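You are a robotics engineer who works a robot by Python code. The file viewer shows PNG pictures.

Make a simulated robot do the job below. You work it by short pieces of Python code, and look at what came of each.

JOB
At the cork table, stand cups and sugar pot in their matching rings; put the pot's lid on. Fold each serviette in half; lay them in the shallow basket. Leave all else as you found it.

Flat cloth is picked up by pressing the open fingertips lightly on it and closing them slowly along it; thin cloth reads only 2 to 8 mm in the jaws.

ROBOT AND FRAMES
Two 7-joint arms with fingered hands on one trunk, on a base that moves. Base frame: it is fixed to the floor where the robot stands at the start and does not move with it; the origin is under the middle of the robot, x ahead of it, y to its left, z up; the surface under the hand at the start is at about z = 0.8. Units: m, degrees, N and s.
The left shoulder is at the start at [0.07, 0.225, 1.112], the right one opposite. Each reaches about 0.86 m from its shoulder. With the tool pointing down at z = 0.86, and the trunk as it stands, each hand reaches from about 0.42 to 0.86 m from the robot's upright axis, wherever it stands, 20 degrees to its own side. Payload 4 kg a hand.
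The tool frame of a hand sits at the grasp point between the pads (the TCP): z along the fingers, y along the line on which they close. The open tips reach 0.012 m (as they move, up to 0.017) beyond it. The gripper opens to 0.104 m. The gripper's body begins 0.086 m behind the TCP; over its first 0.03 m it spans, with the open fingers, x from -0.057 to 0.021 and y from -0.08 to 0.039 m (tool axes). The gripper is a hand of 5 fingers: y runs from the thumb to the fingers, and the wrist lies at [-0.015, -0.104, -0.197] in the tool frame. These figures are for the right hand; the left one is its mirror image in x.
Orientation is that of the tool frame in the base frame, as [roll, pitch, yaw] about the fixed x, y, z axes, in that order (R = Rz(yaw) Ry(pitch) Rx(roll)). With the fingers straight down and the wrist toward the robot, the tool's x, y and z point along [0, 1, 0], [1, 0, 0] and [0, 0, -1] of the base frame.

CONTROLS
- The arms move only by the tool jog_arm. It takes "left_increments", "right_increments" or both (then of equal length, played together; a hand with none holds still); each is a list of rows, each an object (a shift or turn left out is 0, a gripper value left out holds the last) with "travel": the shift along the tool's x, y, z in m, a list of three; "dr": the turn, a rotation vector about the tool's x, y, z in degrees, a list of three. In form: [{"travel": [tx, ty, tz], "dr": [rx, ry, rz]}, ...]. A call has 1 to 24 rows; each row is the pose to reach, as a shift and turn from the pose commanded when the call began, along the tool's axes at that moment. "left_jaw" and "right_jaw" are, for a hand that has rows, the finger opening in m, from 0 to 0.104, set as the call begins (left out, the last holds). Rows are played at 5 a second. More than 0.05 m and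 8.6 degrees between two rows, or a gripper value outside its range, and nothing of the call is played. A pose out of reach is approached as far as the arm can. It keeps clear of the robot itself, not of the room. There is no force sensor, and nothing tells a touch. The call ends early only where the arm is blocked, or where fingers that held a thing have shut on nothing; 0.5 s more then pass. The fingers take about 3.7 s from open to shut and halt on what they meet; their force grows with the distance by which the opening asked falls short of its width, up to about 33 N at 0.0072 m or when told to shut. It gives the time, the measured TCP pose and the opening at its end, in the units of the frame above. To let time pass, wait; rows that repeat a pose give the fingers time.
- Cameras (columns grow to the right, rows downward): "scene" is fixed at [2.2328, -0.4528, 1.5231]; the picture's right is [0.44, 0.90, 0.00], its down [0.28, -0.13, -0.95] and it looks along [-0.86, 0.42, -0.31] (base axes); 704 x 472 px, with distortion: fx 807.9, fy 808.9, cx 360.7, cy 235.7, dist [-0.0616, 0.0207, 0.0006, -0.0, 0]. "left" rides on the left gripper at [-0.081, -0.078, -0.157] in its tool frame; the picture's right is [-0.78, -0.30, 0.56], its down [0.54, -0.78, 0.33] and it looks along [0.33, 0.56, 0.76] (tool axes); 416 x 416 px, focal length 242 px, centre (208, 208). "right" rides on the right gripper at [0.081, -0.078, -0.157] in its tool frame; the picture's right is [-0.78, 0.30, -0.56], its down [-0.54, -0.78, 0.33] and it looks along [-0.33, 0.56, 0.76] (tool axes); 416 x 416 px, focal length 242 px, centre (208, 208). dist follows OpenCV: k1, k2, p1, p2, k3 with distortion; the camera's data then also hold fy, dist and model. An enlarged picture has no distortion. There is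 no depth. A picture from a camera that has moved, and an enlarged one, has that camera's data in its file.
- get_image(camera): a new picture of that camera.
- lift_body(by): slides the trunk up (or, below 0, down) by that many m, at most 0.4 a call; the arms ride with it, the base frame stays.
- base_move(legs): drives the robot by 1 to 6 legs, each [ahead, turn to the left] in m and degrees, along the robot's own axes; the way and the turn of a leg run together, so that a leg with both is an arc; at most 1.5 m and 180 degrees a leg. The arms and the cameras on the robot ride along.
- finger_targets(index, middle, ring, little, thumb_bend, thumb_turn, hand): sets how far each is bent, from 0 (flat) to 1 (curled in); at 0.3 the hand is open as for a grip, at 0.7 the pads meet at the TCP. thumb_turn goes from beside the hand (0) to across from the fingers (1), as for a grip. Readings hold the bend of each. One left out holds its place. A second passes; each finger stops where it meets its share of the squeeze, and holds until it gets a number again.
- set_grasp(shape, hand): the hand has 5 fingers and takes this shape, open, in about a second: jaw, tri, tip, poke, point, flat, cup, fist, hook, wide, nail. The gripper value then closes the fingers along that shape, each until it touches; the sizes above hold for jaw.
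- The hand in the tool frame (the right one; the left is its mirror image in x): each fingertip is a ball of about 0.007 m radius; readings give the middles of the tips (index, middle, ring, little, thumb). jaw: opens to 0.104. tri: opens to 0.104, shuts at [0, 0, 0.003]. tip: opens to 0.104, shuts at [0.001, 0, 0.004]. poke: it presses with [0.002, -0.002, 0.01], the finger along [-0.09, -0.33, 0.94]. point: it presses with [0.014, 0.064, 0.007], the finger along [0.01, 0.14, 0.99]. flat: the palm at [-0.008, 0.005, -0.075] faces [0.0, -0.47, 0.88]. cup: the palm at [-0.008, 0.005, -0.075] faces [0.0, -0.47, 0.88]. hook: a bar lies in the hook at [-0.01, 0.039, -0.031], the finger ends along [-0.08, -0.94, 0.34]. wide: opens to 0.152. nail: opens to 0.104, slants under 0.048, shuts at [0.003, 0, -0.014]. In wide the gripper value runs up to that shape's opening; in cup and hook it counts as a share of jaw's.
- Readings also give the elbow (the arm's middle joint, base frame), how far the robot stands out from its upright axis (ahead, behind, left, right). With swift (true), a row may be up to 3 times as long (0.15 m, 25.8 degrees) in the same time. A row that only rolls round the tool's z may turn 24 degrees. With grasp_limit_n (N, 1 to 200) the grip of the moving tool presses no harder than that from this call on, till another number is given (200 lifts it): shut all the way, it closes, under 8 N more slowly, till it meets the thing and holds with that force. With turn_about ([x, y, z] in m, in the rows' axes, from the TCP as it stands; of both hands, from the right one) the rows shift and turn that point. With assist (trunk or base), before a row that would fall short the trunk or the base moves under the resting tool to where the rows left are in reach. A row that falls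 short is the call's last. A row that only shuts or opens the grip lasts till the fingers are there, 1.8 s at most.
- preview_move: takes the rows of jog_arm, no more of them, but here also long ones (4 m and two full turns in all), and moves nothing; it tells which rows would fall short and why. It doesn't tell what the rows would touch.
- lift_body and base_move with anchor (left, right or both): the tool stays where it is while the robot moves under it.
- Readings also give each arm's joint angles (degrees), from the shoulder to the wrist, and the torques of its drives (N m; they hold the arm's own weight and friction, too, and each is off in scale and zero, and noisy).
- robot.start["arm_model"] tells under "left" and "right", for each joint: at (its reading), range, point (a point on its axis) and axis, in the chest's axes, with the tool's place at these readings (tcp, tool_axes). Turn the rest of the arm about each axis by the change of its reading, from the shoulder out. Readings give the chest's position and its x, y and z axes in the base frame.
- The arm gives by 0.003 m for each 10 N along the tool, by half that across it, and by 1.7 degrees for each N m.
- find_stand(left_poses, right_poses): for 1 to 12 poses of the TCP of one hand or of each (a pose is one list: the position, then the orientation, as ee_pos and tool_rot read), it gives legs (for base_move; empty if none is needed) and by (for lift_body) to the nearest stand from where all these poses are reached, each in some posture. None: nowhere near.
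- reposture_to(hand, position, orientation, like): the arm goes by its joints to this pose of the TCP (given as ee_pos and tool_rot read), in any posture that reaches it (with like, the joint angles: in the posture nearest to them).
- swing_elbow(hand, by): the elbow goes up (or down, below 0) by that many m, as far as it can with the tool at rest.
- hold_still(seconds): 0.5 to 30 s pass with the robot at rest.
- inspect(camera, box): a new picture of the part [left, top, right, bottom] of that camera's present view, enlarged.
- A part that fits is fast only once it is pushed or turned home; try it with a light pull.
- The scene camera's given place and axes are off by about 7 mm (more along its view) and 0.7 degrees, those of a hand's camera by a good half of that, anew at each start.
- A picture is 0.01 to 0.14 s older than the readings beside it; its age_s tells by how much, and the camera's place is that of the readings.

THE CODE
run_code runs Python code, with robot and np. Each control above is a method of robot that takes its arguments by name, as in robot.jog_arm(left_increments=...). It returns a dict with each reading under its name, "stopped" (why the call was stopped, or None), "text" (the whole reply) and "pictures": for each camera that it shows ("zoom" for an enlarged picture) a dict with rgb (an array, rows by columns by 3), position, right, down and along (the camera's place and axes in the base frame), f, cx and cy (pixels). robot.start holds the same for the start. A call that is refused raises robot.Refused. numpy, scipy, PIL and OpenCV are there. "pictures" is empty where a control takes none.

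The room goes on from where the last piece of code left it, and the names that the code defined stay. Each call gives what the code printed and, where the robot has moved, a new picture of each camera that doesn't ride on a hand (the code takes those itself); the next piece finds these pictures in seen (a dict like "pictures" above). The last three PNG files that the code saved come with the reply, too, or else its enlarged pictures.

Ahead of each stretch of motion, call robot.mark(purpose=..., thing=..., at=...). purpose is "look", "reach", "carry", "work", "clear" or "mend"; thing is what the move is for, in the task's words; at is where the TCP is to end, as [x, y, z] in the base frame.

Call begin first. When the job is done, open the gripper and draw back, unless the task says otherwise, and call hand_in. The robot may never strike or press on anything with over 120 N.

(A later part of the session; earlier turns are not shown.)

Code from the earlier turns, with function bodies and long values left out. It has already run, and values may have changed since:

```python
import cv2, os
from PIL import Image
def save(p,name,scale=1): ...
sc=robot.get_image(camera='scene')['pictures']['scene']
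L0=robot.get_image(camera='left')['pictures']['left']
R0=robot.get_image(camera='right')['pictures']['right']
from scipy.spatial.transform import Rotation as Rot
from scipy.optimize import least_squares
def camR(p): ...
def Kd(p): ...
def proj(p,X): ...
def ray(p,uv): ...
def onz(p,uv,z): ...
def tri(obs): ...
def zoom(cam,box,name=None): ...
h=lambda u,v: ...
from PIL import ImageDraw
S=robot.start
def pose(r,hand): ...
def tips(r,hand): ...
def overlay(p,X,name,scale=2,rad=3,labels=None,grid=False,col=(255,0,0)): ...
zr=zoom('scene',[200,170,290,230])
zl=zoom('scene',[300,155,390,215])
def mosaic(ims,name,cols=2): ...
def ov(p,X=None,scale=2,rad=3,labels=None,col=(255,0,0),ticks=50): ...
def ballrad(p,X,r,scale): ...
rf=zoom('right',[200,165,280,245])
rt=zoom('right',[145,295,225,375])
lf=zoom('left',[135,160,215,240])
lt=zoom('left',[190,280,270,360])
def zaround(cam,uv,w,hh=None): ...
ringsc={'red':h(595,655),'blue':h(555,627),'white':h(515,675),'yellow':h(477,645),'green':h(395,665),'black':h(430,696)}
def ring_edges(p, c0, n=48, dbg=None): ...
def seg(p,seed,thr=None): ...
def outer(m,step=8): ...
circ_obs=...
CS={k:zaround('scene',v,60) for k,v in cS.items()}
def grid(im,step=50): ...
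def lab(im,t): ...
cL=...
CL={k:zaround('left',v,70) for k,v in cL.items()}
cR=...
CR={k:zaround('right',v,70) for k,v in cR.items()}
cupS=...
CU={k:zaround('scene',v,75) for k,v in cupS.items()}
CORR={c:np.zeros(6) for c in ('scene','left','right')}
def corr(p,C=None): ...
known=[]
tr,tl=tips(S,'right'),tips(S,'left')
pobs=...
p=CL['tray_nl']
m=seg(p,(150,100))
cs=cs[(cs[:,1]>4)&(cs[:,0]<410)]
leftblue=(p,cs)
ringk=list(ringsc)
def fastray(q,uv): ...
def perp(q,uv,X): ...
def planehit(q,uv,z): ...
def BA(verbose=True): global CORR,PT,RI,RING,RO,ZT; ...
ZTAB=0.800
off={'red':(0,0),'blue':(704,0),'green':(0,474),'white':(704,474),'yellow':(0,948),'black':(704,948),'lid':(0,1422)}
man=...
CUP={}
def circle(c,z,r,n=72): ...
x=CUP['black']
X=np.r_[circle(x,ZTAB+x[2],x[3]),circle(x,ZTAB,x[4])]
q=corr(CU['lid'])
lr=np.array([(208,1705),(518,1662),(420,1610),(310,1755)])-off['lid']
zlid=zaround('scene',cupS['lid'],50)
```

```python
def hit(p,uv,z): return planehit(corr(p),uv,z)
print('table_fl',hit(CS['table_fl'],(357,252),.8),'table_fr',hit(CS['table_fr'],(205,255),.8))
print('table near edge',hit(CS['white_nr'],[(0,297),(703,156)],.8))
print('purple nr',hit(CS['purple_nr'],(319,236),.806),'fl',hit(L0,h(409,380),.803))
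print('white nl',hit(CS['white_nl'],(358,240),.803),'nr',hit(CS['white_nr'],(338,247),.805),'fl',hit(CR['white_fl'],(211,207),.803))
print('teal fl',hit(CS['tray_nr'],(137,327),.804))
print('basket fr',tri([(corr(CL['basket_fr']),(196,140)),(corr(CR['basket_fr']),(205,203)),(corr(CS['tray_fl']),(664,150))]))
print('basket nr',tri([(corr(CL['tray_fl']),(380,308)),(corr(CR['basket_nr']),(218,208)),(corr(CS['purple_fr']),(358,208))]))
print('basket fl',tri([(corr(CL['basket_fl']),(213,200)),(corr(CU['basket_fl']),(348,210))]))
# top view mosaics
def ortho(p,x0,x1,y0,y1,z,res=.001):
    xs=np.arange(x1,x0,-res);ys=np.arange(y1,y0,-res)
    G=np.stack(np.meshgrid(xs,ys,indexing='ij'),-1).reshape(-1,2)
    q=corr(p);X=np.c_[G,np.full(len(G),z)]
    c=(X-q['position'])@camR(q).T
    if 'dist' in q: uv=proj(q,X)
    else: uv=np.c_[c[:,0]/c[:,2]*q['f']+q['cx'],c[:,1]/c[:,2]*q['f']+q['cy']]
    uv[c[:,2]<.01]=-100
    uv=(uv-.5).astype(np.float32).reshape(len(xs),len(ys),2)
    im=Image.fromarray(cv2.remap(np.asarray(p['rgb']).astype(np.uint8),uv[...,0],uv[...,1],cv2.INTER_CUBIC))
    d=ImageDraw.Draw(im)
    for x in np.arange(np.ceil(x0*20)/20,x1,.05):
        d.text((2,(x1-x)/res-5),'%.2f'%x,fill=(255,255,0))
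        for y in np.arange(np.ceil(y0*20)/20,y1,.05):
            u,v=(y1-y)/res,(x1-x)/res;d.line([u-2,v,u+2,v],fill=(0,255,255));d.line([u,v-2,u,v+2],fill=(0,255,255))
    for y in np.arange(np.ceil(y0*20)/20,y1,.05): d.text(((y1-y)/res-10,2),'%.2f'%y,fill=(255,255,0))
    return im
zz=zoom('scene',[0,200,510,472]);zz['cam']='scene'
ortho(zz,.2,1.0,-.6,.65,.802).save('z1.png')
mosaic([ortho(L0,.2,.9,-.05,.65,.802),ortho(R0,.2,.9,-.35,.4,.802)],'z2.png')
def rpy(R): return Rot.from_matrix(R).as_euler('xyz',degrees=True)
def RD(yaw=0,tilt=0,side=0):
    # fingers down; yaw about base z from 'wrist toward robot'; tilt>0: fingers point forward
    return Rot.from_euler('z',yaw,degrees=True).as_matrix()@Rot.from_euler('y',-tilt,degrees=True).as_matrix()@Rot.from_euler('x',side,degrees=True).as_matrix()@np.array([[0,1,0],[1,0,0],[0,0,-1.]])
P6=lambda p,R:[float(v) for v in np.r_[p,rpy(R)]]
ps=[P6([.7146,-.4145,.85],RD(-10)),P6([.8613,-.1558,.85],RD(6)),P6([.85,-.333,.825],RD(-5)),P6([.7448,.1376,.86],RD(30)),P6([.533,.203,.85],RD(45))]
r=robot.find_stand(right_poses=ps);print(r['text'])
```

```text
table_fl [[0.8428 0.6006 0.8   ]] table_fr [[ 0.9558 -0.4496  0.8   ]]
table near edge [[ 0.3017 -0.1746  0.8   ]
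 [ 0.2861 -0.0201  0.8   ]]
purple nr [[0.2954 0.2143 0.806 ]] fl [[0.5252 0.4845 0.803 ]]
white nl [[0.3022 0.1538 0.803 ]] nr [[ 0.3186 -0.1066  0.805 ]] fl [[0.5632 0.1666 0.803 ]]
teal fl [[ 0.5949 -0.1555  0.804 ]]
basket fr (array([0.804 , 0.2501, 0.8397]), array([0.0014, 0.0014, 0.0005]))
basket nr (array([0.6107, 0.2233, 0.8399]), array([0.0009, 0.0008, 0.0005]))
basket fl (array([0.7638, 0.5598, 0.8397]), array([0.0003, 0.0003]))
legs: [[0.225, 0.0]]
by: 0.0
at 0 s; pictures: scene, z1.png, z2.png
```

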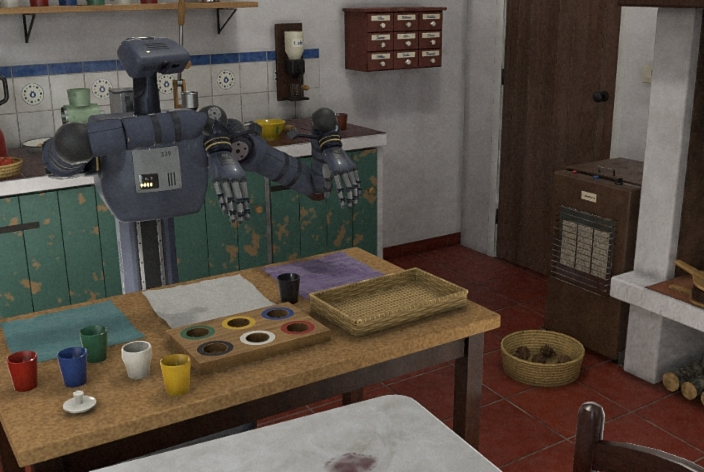

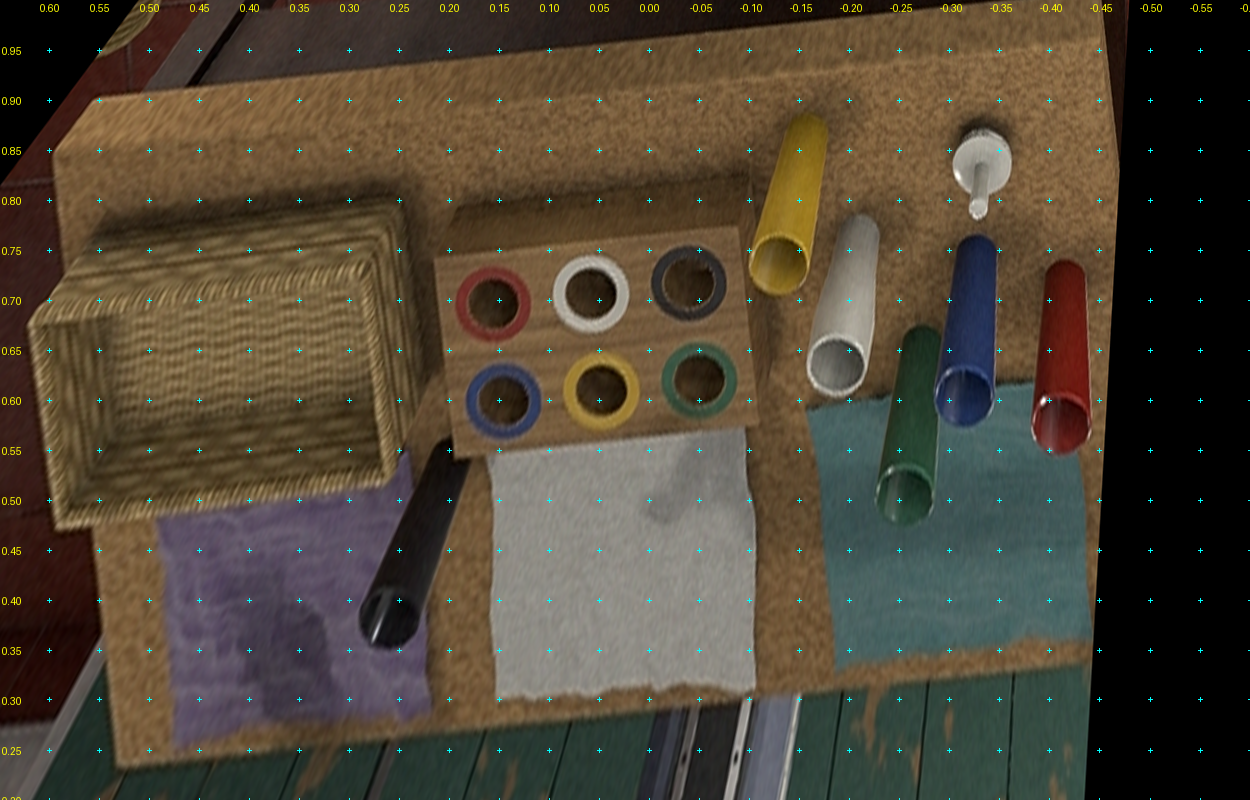

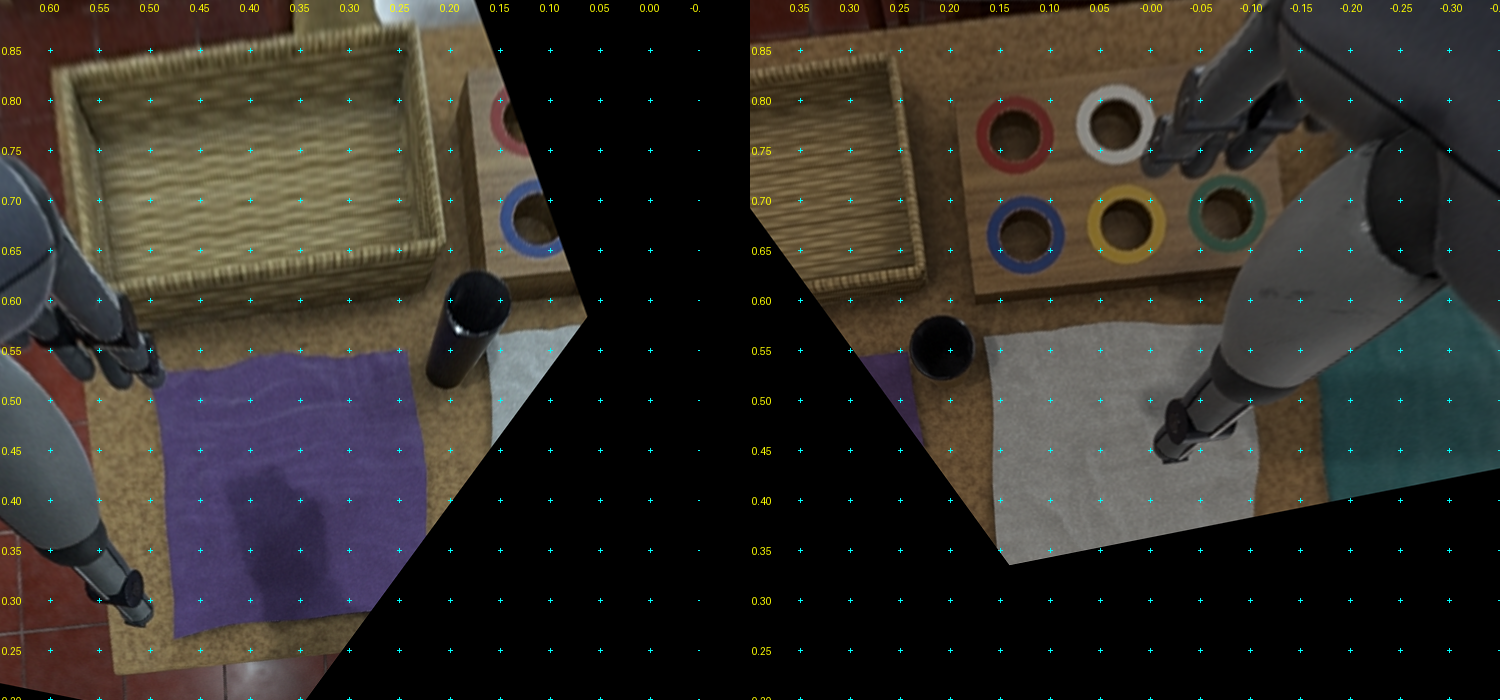

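```python
AM=S['arm_model']
def fk(hand,q,full=False):
    m=AM[hand];R=np.eye(3);t=np.zeros(3);ax=[];pt=[]
    for i in range(7):
        a=np.array(m['axis'][i]);a=a/np.linalg.norm(a);p=np.array(m['point'][i])
        ax.append(R@a);pt.append(R@p+t)
        th=np.radians(q[i]-m['at'][i]);K=np.array([[0,-a[2],a[1]],[a[2],0,-a[0]],[-a[1],a[0],0]])
        Ri=np.eye(3)+np.sin(th)*K+(1-np.cos(th))*K@K
        t=R@(p-Ri@p)+t;R=R@Ri
    T=np.array(m['tool_axes']).T;u,_,vt=np.linalg.svd(T);T=u@vt
    P=R@np.array(m['tcp'])+t
    return (P,R@T,np.array(ax),np.array(pt)) if full else (P,R@T)
def Rz(a): return Rot.from_euler('z',a,degrees=True).as_matrix()
def ik(hand,p,R,base=(0,0,0,1.1115),q0=None,margin=3):
    B=Rz(base[2]);pc=B.T@(np.array(p)-[base[0],base[1],base[3]]);Rc=B.T@R
    rg=np.array(AM[hand]['range']);lo,hi=rg[:,0]+margin,rg[:,1]-margin
    q0=np.clip(np.array(AM[hand]['at'] if q0 is None else q0,float),lo+.01,hi-.01)
    mid=rg.mean(1);half=(rg[:,1]-rg[:,0])/2
    def f(q):
        P,Rq=fk(hand,q);return np.r_[(P-pc)*1000,Rot.from_matrix(Rq@Rc.T).as_rotvec()*200,((q-mid)/half)**3*.5]
    s=least_squares(f,q0,bounds=(lo,hi),max_nfev=60)
    P,Rq,ax,pt=fk(hand,s.x,True)
    return s.x,np.linalg.norm(s.fun[:6]),B@pt[3]+[base[0],base[1],base[3]]
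for hd in ('left','right'):
    P,R,ax,pt=fk(hd,AM[hd]['at'],True);print(hd,np.linalg.norm(pt[3]-pt[1]),np.linalg.norm(pt[5]-pt[3]),np.linalg.norm(pt[6]-pt[5]),R.T@(pt[5]-P),R.T@(pt[6]-P),R.T@ax[6])
tg={'black':([.533,.203,.85],30),'redring':([.7448,.1376,.858],25),'redringhi':([.7448,.1376,.95],25),'whitering':([.755,.043,.858],20),'red':([.7146,-.4145,.85],-15),'yellow':([.8613,-.1558,.85],6),'lid':([.85,-.333,.825],-8),'green':([.648,-.271,.85],0)}
for bx,bz in ((0,1.1115),(.1,1.1115),(.14,1.1115),(.18,1.1115)):
    print(bx,bz)
    for k,(p,y) in tg.items():
        q,e,el=ik('right',p,RD(y),(bx,0,0,bz));print('  ',k,q.round(0),round(e,1),el.round(2))
zb=zoom('scene',[40,100,340,300]);zb['cam']='scene'
X=[[x,y,z] for x in (.1,) for y in (-.15,0,.15) for z in (.85,.9,.95,1.0)]
ov(corr(zb),X,2,3,labels=['%.2f,%.2f'%(x[1],x[2]) for x in X]).save('z1.png')
```

```text
left 0.33057522593201083 0.3106550176642895 0.05499999999999999 [ 0.015  -0.1044 -0.1973] [ 0.015  -0.0714 -0.1533] [-0.     -0.6018 -0.7987]
right 0.33050659600074545 0.3106405800921702 0.054980178246346205 [-0.015  -0.1044 -0.1972] [-0.0149 -0.0713 -0.1533] [-0.      0.6018  0.7986]
0 1.1115
   black [  89.   -8. -101.   76. -122.   60. -115.] 0.0 [ 0.39 -0.16  1.1 ]
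   redring [  84.  -20.  -90.   15. -102.   45. -166.] 17.6 [ 0.37 -0.09  1.08]
   redringhi [  93.  -20.  -90.   15.  -96.   53. -167.] 16.0 [ 0.37 -0.09  1.13]
   whitering [  85.   -8.  -93.   25. -100.   49. -163.] 0.0 [ 0.39 -0.16  1.08]
   red [  86.   47.  -96.   61. -110.   50. -142.] 0.0 [ 0.31 -0.45  1.09]
   yellow [  84.    2. -100.   13.  -90.   38. -169.] 40.0 [ 0.4  -0.22  1.07]
   lid [  82.   14.  -98.   11.  -90.   37. -169.] 36.6 [ 0.39 -0.29  1.06]
   green [  87.   50.  -96.   90. -120.   54. -129.] 0.0 [ 0.3  -0.47  1.1 ]
0.1 1.1115
   black [  92.   -8. -103.   95. -127.   69.  -96.] 0.0 [ 0.49 -0.16  1.12]
   redring [  89.   -4. -100.   59. -113.   53. -131.] 0.0 [ 0.5  -0.18  1.1 ]
   redringhi [  98.   -3.  -97.   60. -105.   60. -135.] 0.0 [ 0.5  -0.19  1.15]
   whitering [  91.   10. -102.   72. -115.   54. -126.] 0.0 [ 0.5  -0.26  1.11]
   red [  82.   65.  -91.   91. -122.   56. -129.] 0.0 [ 0.32 -0.52  1.09]
   yellow [  87.   20.  -99.   51. -106.   48. -146.] 0.0 [ 0.49 -0.32  1.09]
   lid [  84.   36.  -98.   53. -107.   46. -145.] 0.0 [ 0.45 -0.4   1.08]
   green [  80.   63.  -90.  114. -129.   62. -120.] 0.0 [ 0.33 -0.51  1.08]
0.14 1.1115
   black [  92.   -9. -103.  101. -128.   73.  -90.] 0.0 [ 0.53 -0.15  1.12]
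   redring [  91.   -1. -101.   71. -117.   56. -121.] 0.0 [ 0.54 -0.2   1.11]
   redringhi [ 100.    0.  -98.   72. -107.   61. -126.] 0.0 [ 0.54 -0.21  1.17]
   whitering [  92.   14. -102.   83. -120.   57. -118.] 0.0 [ 0.54 -0.28  1.12]
   red [  78.   72.  -86.  100. -125.   58. -126.] 0.0 [ 0.33 -0.53  1.09]
   yellow [  89.   28. -100.   67. -112.   50. -135.] 0.0 [ 0.51 -0.36  1.1 ]
   lid [  85.   44.  -98.   68. -115.   48. -136.] 0.0 [ 0.46 -0.44  1.09]
   green [  76.   68.  -86.  122. -132.   65. -117.] 0.0 [ 0.35 -0.52  1.08]
0.18 1.1115
   black [  93.  -12. -103.  105. -129.   77.  -83.] 0.0 [ 0.57 -0.14  1.12]
   redring [  92.    2. -102.   81. -121.   60. -113.] 0.0 [ 0.58 -0.21  1.12]
   redringhi [ 102.    2.  -99.   82. -110.   63. -117.] 0.0 [ 0.57 -0.22  1.18]
   whitering [  92.   16. -103.   93. -124.   60. -110.] 0.0 [ 0.57 -0.3   1.12]
   red [  71.   78.  -79.  109. -127.   60. -124.] 0.0 [ 0.34 -0.54  1.09]
   yellow [  89.   33. -100.   80. -118.   54. -127.] 0.0 [ 0.54 -0.39  1.1 ]
   lid [  84.   51.  -97.   81. -120.   51. -129.] 0.0 [ 0.47 -0.47  1.09]
   green [  70.   73.  -81.  130. -135.   67. -115.] 0.0 [ 0.36 -0.53  1.07]
at 0 s; pictures: z1.png
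```

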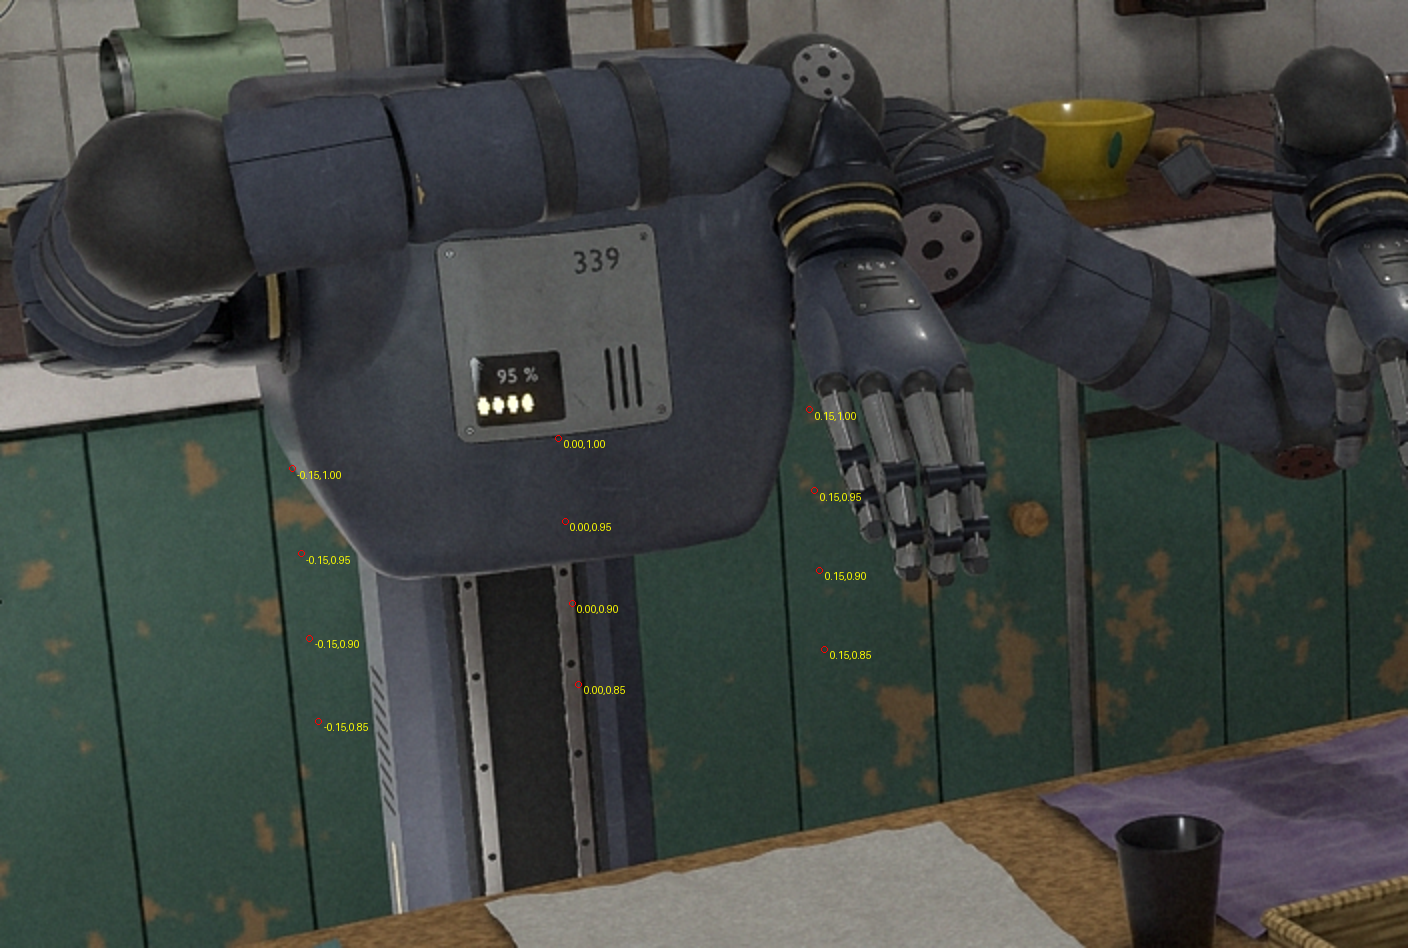

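```python
from scipy.interpolate import CubicSpline, PchipInterpolator
from scipy.spatial.transform import Slerp
CMD={hd:pose(S,hd) for hd in ('left','right')}
LAST=S
def show(r,hands=('right',)):
    for hd in hands:
        p,R=pose(r,hd);cp,cR=CMD[hd]
        print(hd,'t',r['time'],'pos',p,'err mm',((p-cp)*1000).round(1),'rot err',np.degrees(Rot.from_matrix(R@cR.T).as_rotvec()).round(2),'gap',r[hd+'_finger_gap'],'q',np.round(r[hd+'_joint angles']),'elbow',r[hd+'_elbow'])
    print('stopped',r['stopped'],'chest',r['chest position'],'base',r['robot x, y, heading'])
def rounded(P,rad):
    P=[np.array(p,float) for p in P];out=[P[0]]
    for i in range(1,len(P)-1):
        a,b,c=P[i-1],P[i],P[i+1];la,lc=np.linalg.norm(a-b),np.linalg.norm(c-b)
        rr=rad[i-1] if np.ndim(rad) else rad
        r1=min(rr,la*(.5 if i>1 else .95));r2=min(rr,lc*(.5 if i<len(P)-2 else .95))
        s,e=b+(a-b)/la*r1,b+(c-b)/lc*r2
        for t in np.linspace(0,1,15): out.append((1-t)**2*s+2*t*(1-t)*b+t*t*e)
    out.append(P[-1]);return np.array(out)
def timing(L,vmax,v0,v1,acc,nmin=1):
    s=np.linspace(0,L,400)
    v=np.minimum(vmax,np.minimum(np.sqrt(v0**2+2*acc*s),np.sqrt(v1**2+2*acc*(L-s))))
    t=np.r_[0,np.cumsum(np.diff(s)/((v[1:]+v[:-1])/2))]
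    n=max(int(np.ceil(t[-1])),nmin);return np.interp(np.linspace(0,t[-1],n+1)[1:],t,s)
def path(hand,wps,R=None,rad=.05,vmax=.044,v0=.012,v1=.006,acc=.008,rot=(0.05,.85),start=None,n=None):
    p0,R0_=start or CMD[hand];R=R0_ if R is None else R
    D=rounded([p0]+list(wps),rad);s=np.r_[0,np.cumsum(np.linalg.norm(np.diff(D,axis=0),axis=1))];L=max(s[-1],1e-6)
    rv=Rot.from_matrix(R@R0_.T).as_rotvec();nmin=n or 1
    while True:
        ss=timing(L,vmax,v0,v1,acc,nmin)
        u=np.clip((ss/L-rot[0])/(rot[1]-rot[0]),0,1);u=.5*u+.5*u*u*(3-2*u)
        if np.max(np.diff(np.r_[0,u]))*np.degrees(np.linalg.norm(rv))<8.2: break
        nmin=len(ss)+1
    return [(np.array([np.interp(x,s,D[:,k]) for k in range(3)]),Rot.from_rotvec(rv*w).as_matrix()@R0_) for x,w in zip(ss,u)]
def rows(hand,poses):
    p0,R0_=CMD[hand]
    return [{'travel':[float(v) for v in R0_.T@(p-p0)],'dr':[float(v) for v in np.degrees(Rot.from_matrix(R0_.T@R).as_rotvec())]} for p,R in poses]
def play(left=None,right=None,lj=None,rj=None,quiet=False,**kw):
    global LAST
    P={'left':left,'right':right};J={'left':lj,'right':rj}
    n=max(len(v) for v in P.values() if v)
    for hd in P:
        if P[hd]: P[hd]=list(P[hd])+[P[hd][-1]]*(n-len(P[hd]))
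    for i in range(0,n,24):
        a=dict(kw)
        for hd in P:
            if P[hd]:
                a[hd+'_increments']=rows(hd,P[hd][i:i+24])
                if J[hd] is not None and i==0: a[hd+'_jaw']=J[hd]
        r=robot.jog_arm(**a);LAST=r
        for hd in P:
            if P[hd]: CMD[hd]=P[hd][i:i+24][-1]
        if r['stopped']:
            print('STOP',r['text']);break
    if not quiet: show(r,[hd for hd in P if P[hd]])
    return r
def preview(left=None,right=None):
    a={}
    if left: a['left_increments']=rows('left',left[:24])
    if right: a['right_increments']=rows('right',right[:24])
    return robot.preview_move(**a)['text']
def resync(r,hands=('left','right')):
    global LAST; LAST=r
    for hd in hands: CMD[hd]=pose(r,hd)
def mark(purpose,thing,at): robot.mark(purpose=purpose,thing=thing,at=[float(v) for v in at])
def pic(cam):
    p=robot.get_image(camera=cam)['pictures'][cam];p['cam']=cam;return p
GZ=.848
Rg=RD(10);c=np.array([.5330,.2030]);g=np.r_[c,GZ]+Rg[:,0]*.0015
pp=path('right',[g+[0,0,.11],g+[0,0,.045]],Rg,rad=.06)
print(len(pp),preview(right=pp))
mark('reach','black cup',g)
r=robot.set_grasp(shape='tri',hand='right');print(r['right_fingertips'],r['right_bend'],r['right_finger_gap'])
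r=play(right=pp,rj=.082);print(r['right_fingertips'])
R1=pic('right');x=CUP['black']
ov(corr(R1),np.r_[circle(c,.862,.028),tips(r,'right')],2,1.5).save('r.png')
```

```text
8 every row is in reach
right fingertips at the last pose, as now bent (base frame): [[0.589, 0.22, 0.89], [0.593, 0.204, 0.889], [0.596, 0.187, 0.893], [0.596, 0.172, 0.912], [0.475, 0.194, 0.891]]
[[0.0089, 0.0581, 0.0027], [-0.0088, 0.059, 0.0037], [-0.0254, -0.008, -0.0498], [-0.0365, -0.0084, -0.056], [0.0005, -0.0592, 0.0016]] [0.31, 0.3, 0.92, 0.92, 0.3, 0.97] 0.102
right t 3.0 pos [0.533  0.2044 0.8935] err mm [ 0.3 -0.1  0.5] rot err [ 0.12 -0.08 -0.  ] gap 0.0845 q [  90.  -12.  -94.   74. -126.   78.  -99.] elbow [0.388, -0.136, 1.109]
stopped None chest [0.0003, 0.0004, 1.1122] base [0.0013, -0.0007, 0.1]
[[0.0096, 0.0482, 0.0044], [-0.0081, 0.0484, 0.0043], [-0.0244, -0.0076, -0.0551], [-0.0363, -0.008, -0.0605], [0.0005, -0.0491, 0.0031]]
at 3 s; pictures: scene, r.png
```

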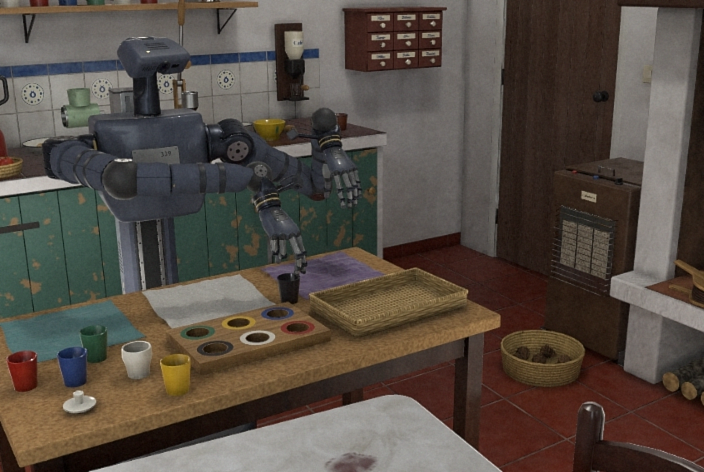

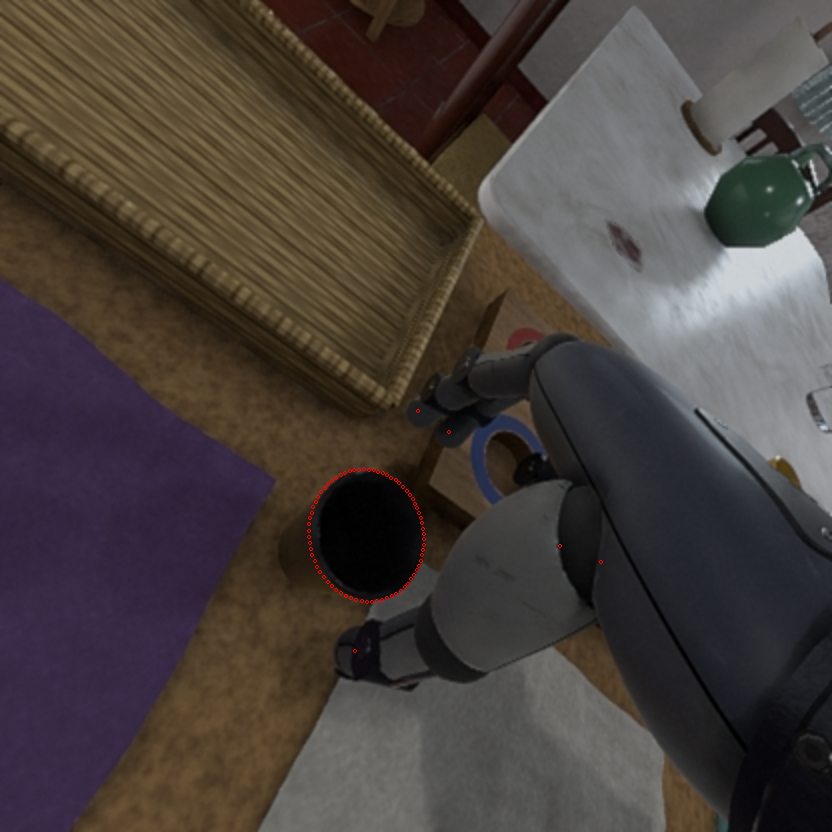

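```python
g=np.r_[c,GZ+.001]-Rg[:,0]*.0005
play(right=path('right',[g],v0=.01,v1=.005,acc=.005))
r=play(right=[CMD['right']]*2,rj=.04,grasp_limit_n=10);print(r['right_fingertips'],r['right_bend'])
R2=pic('right')
zs=zaround('scene',proj(corr(sc),g)[0],75)
mosaic([ov(corr(R2),np.r_[circle(c,.862,.028),circle(c,.8,.021)],2,1),ov(corr(zs),np.r_[circle(c,.862,.028),circle(c,.8,.021)],1.2,1)],'r.png')
```

```text
right t 4.3 pos [0.533  0.2026 0.849 ] err mm [-0.1  0.1  0. ] rot err [ 0.12 -0.08 -0.  ] gap 0.0845 q [  83.  -12.  -94.   73. -132.   77.  -99.] elbow [0.386, -0.137, 1.073]
stopped None chest [0.0001, 0.0003, 1.1116] base [0.0013, -0.0007, 0.1]
right t 6.0 pos [0.5332 0.2024 0.8489] err mm [ 0.1 -0.1 -0.1] rot err [ 0.12 -0.08 -0.  ] gap 0.0435 q [  83.  -12.  -94.   73. -132.   77.  -99.] elbow [0.386, -0.137, 1.073]
stopped None chest [0.0002, 0.0004, 1.1116] base [0.0013, -0.0007, 0.1]
[[0.0095, 0.0272, 0.0042], [-0.008, 0.0278, 0.0035], [-0.0249, -0.0073, -0.0617], [-0.0362, -0.008, -0.0662], [-0.0002, -0.0321, 0.0033]] [0.55, 0.54, 0.99, 1.0, 0.53, 1.0]
at 6 s; pictures: scene, r.png
```

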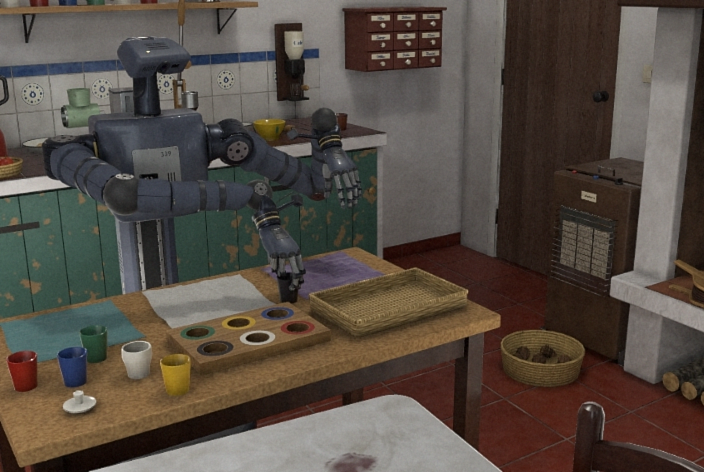

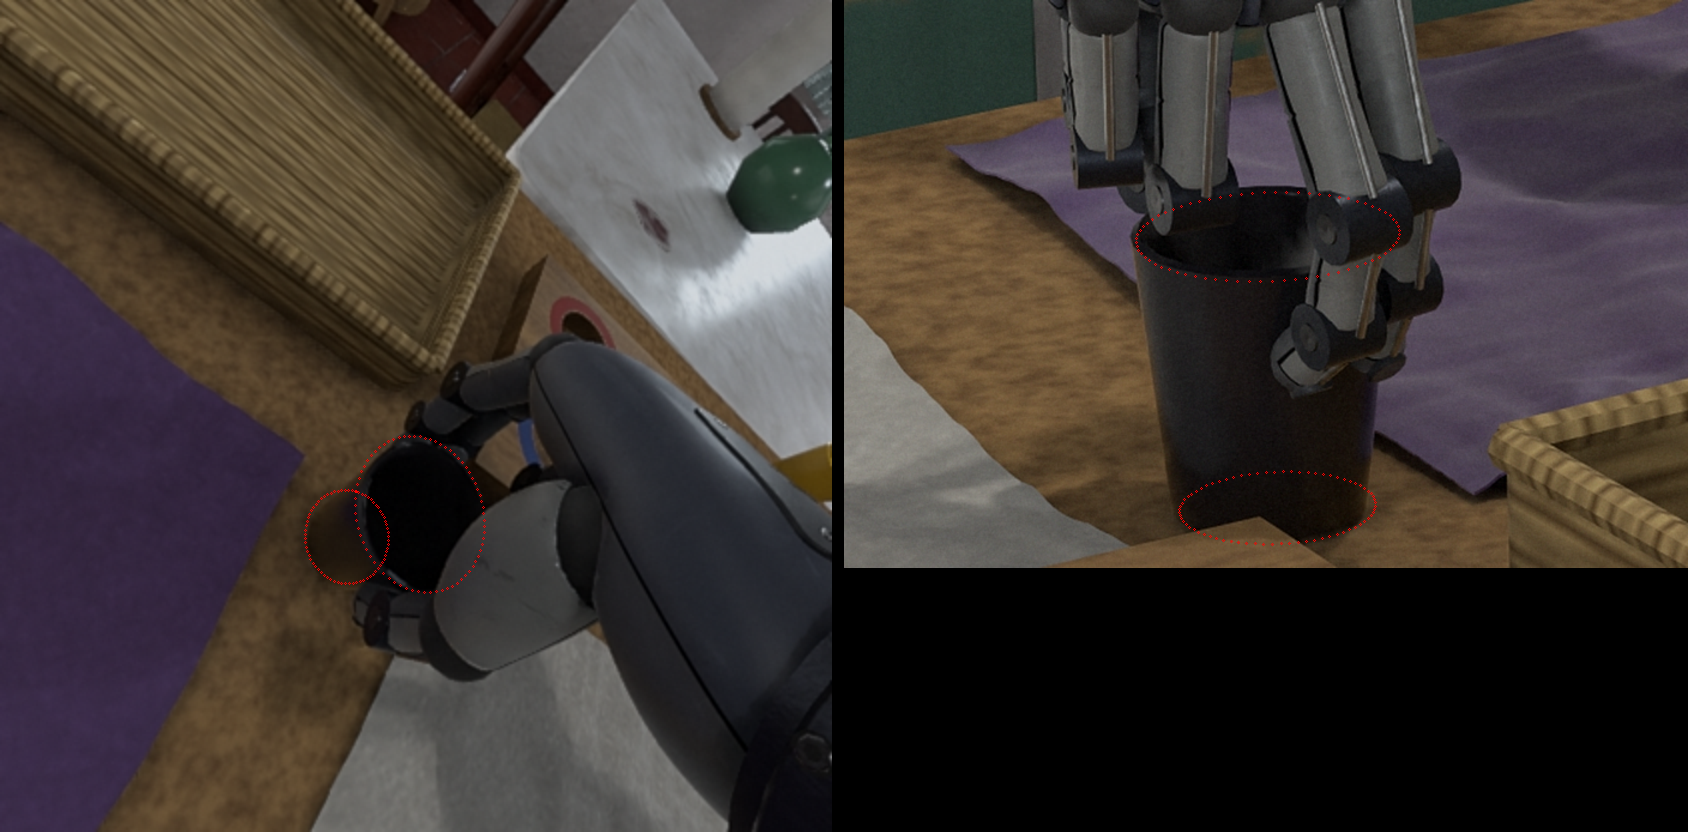

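```python
r=robot.get_image(camera='right');print(r['text'])
a=zaround('right',(205,260),130)
ov(corr(a),np.r_[circle(c,.862,.028),circle(c,.8,.021),tips(r,'right') if 'right_fingertips' in r else np.zeros((0,3))],2,1).save('r.png')
```

```text
taken
at 6 s; pictures: r.png
```

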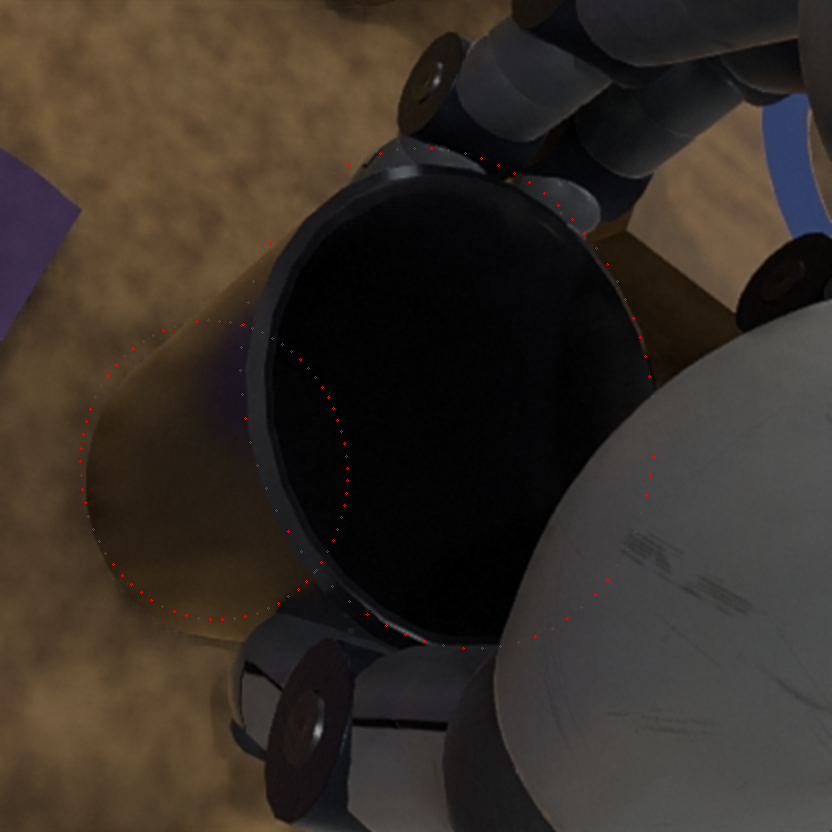

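```python
tgt=np.r_[RING['black'],.858]
mark('carry','black cup',tgt)
p0=CMD['right'][0]
r=play(right=path('right',[p0+[0,0,.065],[.627,-.052,.905]],RD(12),rad=.05,v0=.008,vmax=.04))
print(r['right_fingertips'])
r=robot.base_move(legs=[[.14,0]]);resync(r);show(r,('left','right'))
R3=pic('right');save(R3,'r.png',2)
```

```text
right t 8.8 pos [ 0.6274 -0.0523  0.9051] err mm [ 0.4 -0.3  0.1] rot err [0.1  0.02 0.  ] gap 0.0432 q [  88.   27.  -88.   91. -122.   68. -122.] elbow [0.373, -0.358, 1.101]
stopped None chest [0.0003, 0.0002, 1.1118] base [0.0013, -0.0007, 0.1]
[[0.0095, 0.0272, 0.0042], [-0.0077, 0.0275, 0.0043], [-0.0248, -0.0043, -0.0653], [-0.0367, -0.0043, -0.0711], [0.0009, -0.0332, 0.0031]]
left t 10.8 pos [0.4621 0.4264 0.9772] err mm [0. 0. 0.] rot err [0. 0. 0.] gap 0.1037 q [ -20.   55.   61.  137.   77. -103.   16.] elbow [0.159, 0.506, 0.945]
right t 10.8 pos [ 0.7642 -0.0543  0.9056] err mm [0. 0. 0.] rot err [0. 0. 0.] gap 0.0432 q [  88.   27.  -88.   91. -122.   68. -122.] elbow [0.509, -0.359, 1.101]
stopped None chest [0.1374, -0.0, 1.1118] base [0.1375, 0.0047, -0.1]
at 11 s; pictures: scene, r.png
```

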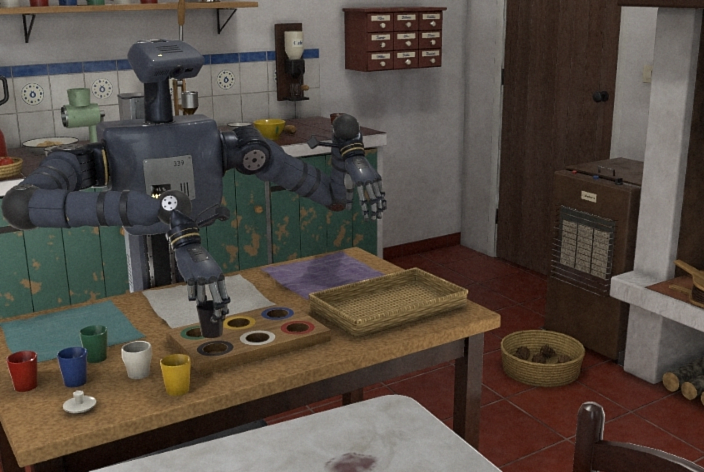

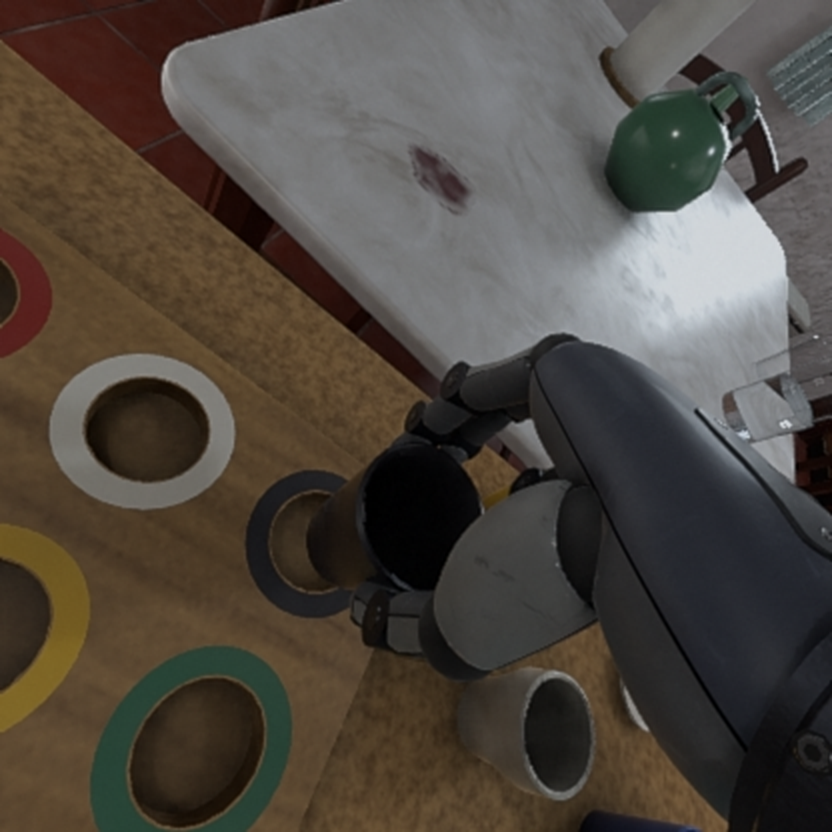

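```python
def addring(cam,k,w=110,seedang=None):
    full=pic(cam);uv=proj(corr(full),np.r_[RING[k],ZT])[0]
    p=zaround(cam,uv,w);q=corr(p)
    sd=proj(q,circle(RING[k],ZT,.031,12));sd=sd[(sd>8).all(1)&(sd<408).all(1)]
    sd=sd[np.argmin(np.linalg.norm(sd-[150,208],axis=1))]
    m=seg(p,sd);cs=np.concatenate(outer(m,6));cs=cs[(cs>3).all(1)&(cs<413).all(1)]
    d=np.linalg.norm(planehit(q,cs,ZT)[:,:2]-RING[k],axis=1);ok=np.minimum(abs(d-RO),abs(d-RI))<.003
    P=planehit(q,cs[ok],ZT)[:,:2];rr=np.where(abs(d-RO)<abs(d-RI),RO,RI)[ok]
    s=least_squares(lambda x:np.linalg.norm(P-x,axis=1)-rr,RING[k],loss='soft_l1',f_scale=.0003)
    print(k,ok.sum(),len(ok),'offset mm',((s.x-RING[k])*1000).round(1))
    return (p,cs[ok],k,'b')
new=[addring('right',k) for k in ('white','green','yellow')]
circ_obs+=new
s=BA()
tcp,Rt=pose(LAST,'right')
a=zaround('right',(190,265),150);b=zaround('scene',proj(corr(sc),tcp-[0,0,.035])[0],90)
cc=tcp+Rt@[0.0005,-.002,0]
X=np.r_[circle(cc,tcp[2]+.013,.028),circle(cc,tcp[2]-.049,.021),circle(RING['black'],ZT,RO),circle(RING['black'],ZT,RI)]
mosaic([ov(corr(a),X,2,1),ov(corr(b),X,1.5,1)],'r.png')
```

```text
white 259 259 offset mm [-0.4  0.5]
green 248 248 offset mm [-0.4  0.4]
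yellow 131 131 offset mm [-0.5  0.4]
scene [-0.8719 -0.5395 -0.5584] [-0.001   0.0035 -0.0037]
left [-0.3474 -0.3556  0.4519] [-0.0013  0.0044 -0.0043]
right [-0.0261  0.4536 -0.0574] [ 0.0043 -0.0035  0.0046]
zt 0.825608751499346 0.03656430234837977 0.025723941923018502
{'red': array([0.7444, 0.1377]), 'blue': array([0.6507, 0.1276]), 'white': array([0.7545, 0.0432]), 'yellow': array([0.6609, 0.0331]), 'green': array([ 0.6711, -0.0614]), 'black': array([ 0.7646, -0.0514])}
{'purple_fr': array([0.549 , 0.2424, 0.8022]), 'purple_nl': array([0.261 , 0.4753, 0.8052]), 'table_nl': array([0.2258, 0.5358, 0.8001]), 'tray_fl': array([0.7877, 0.1954, 0.8254]), 'tray_nl': array([0.5951, 0.175 , 0.8255])}
known [-0.3  0.  -0.3  0.1 -0.5  0.   0.6  0.3  0.9 -0.4 -0.4 -0.4  0.1 -0.5  0.6  0.2  0.2 -0.2 -0.7  0.7  0.6 -0.5 -0.   0.8  1.  -1.6 -0.4  0.9  0.6
 -0.4 -0.5  0.7  0.3 -0.2  0.  -0.3]
pts [-0.  -0.4 -0.4 -0.5 -0.1  0.1 -0.1  0.1 -0.2  0.1 -0.2  0.6  0.4 -0.1 -0.2  0.  -0.2  0.   0.1 -0.1 -0.3 -0.5  0.4 -0.4 -0.4 -0.3]
circ rms 0.4191940013489298
sd zt, rings [0.0005 0.0001 0.0001 0.0007 0.0005 0.0007 0.0005 0.0007 0.0005 0.0007 0.0005 0.0007 0.0005 0.0008 0.0006]
at 11 s; pictures: none, as the robot has not moved
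```

View /workdir/runs/start0/r.png

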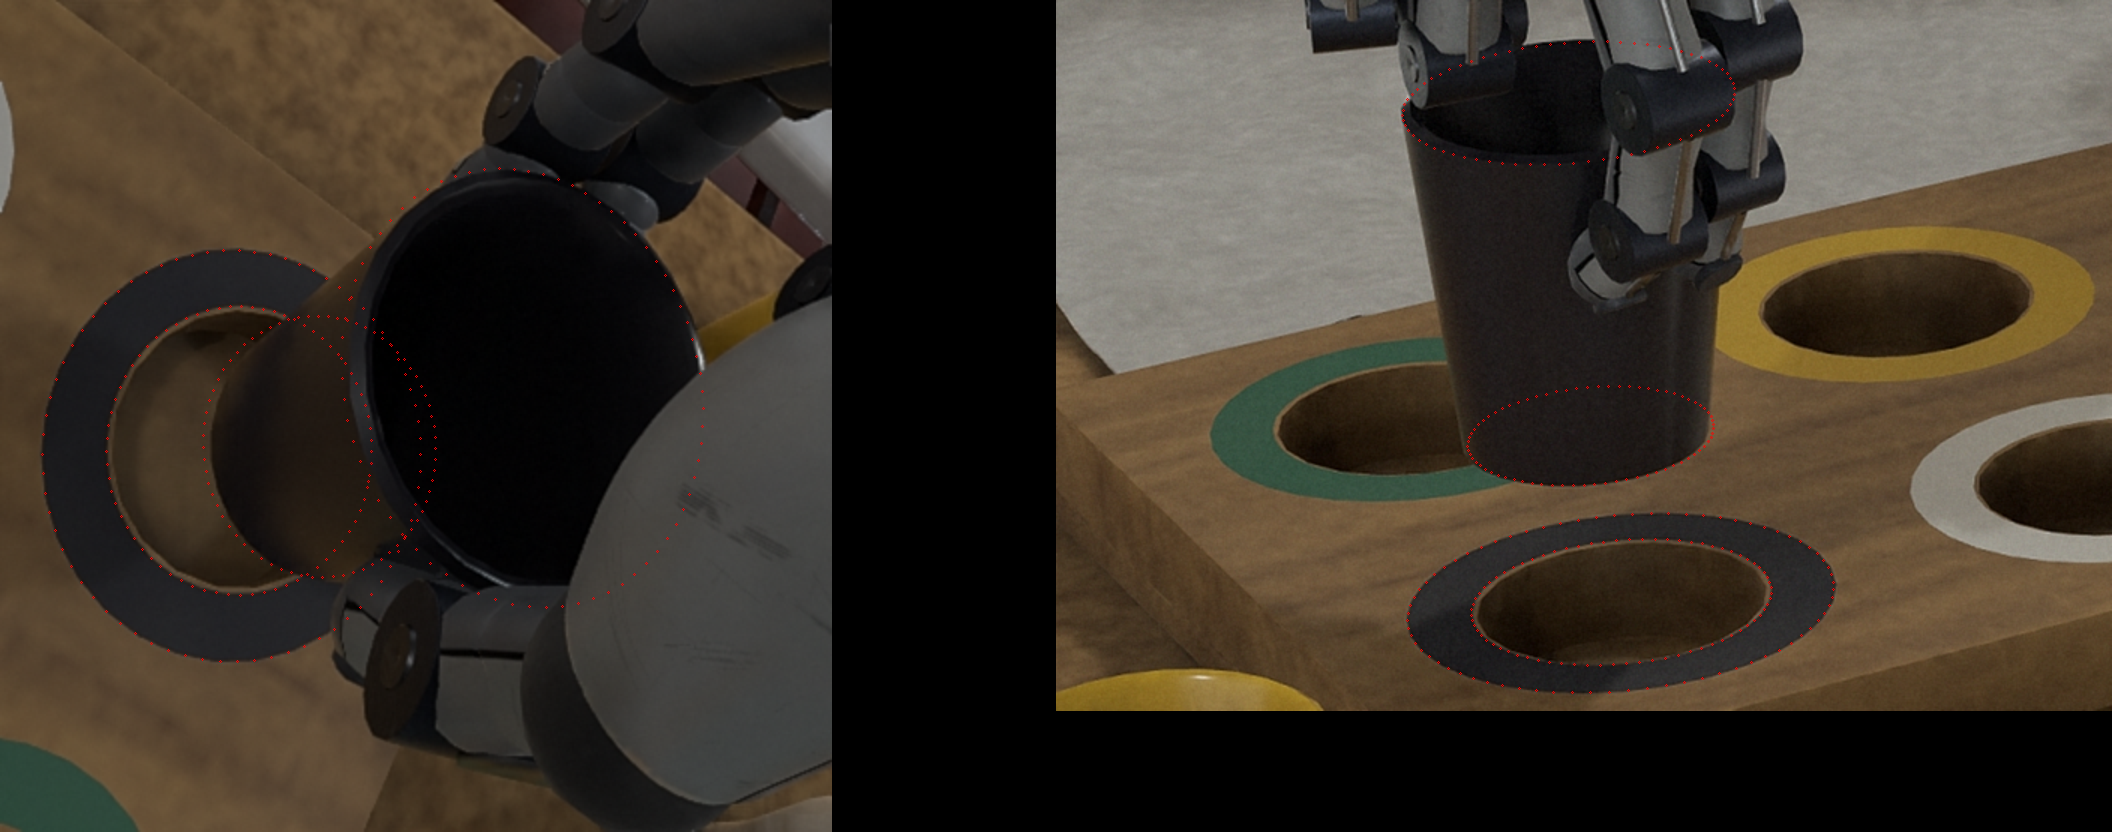

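```python
OFF=np.array([-0.0002,-.0025,0])
def goto_meas(hand,p):
    # commanded point that brings the measured TCP to p
    return np.array(p)-(pose(LAST,hand)[0]-CMD[hand][0])
Rt=CMD['right'][1]
t=np.r_[RING['black'],.8562]-Rt@OFF
r=play(right=path('right',[t+[0,0,.028],t],rad=.012,v0=.008,v1=.003,acc=.003,vmax=.015))
def check(k,z0=.807,H=.062):
    tcp,Rt=pose(LAST,'right')
    a=zaround('right',(190,265),150);b=zaround('scene',proj(corr(sc),np.r_[RING[k],.84])[0],90)
    X=np.r_[circle(RING[k],z0+H,.028),circle(RING[k],ZT,RO),circle(RING[k],ZT,RI)]
    mosaic([ov(corr(a),X,1.7,1),ov(corr(b),X,1.5,1)],'r.png')
check('black');print(r['right_fingertips'],r['right_joint torques'])
```

```text
right t 12.2 pos [ 0.7673 -0.0509  0.8558] err mm [ 0.3 -0.2 -0.4] rot err [0. 0. 0.] gap 0.0432 q [  83.   26.  -91.   89. -127.   64. -120.] elbow [0.51, -0.353, 1.076]
stopped None chest [0.1382, -0.0001, 1.1118] base [0.1375, 0.0047, -0.1]
[[0.0095, 0.0272, 0.0042], [-0.0077, 0.0275, 0.0043], [-0.0248, -0.0043, -0.0653], [-0.0367, -0.0043, -0.0711], [0.0009, -0.0332, 0.0031]] [17.01, 0.9, 7.71, 1.02, -0.82, -0.53, 0.09]
at 12 s; pictures: scene
```

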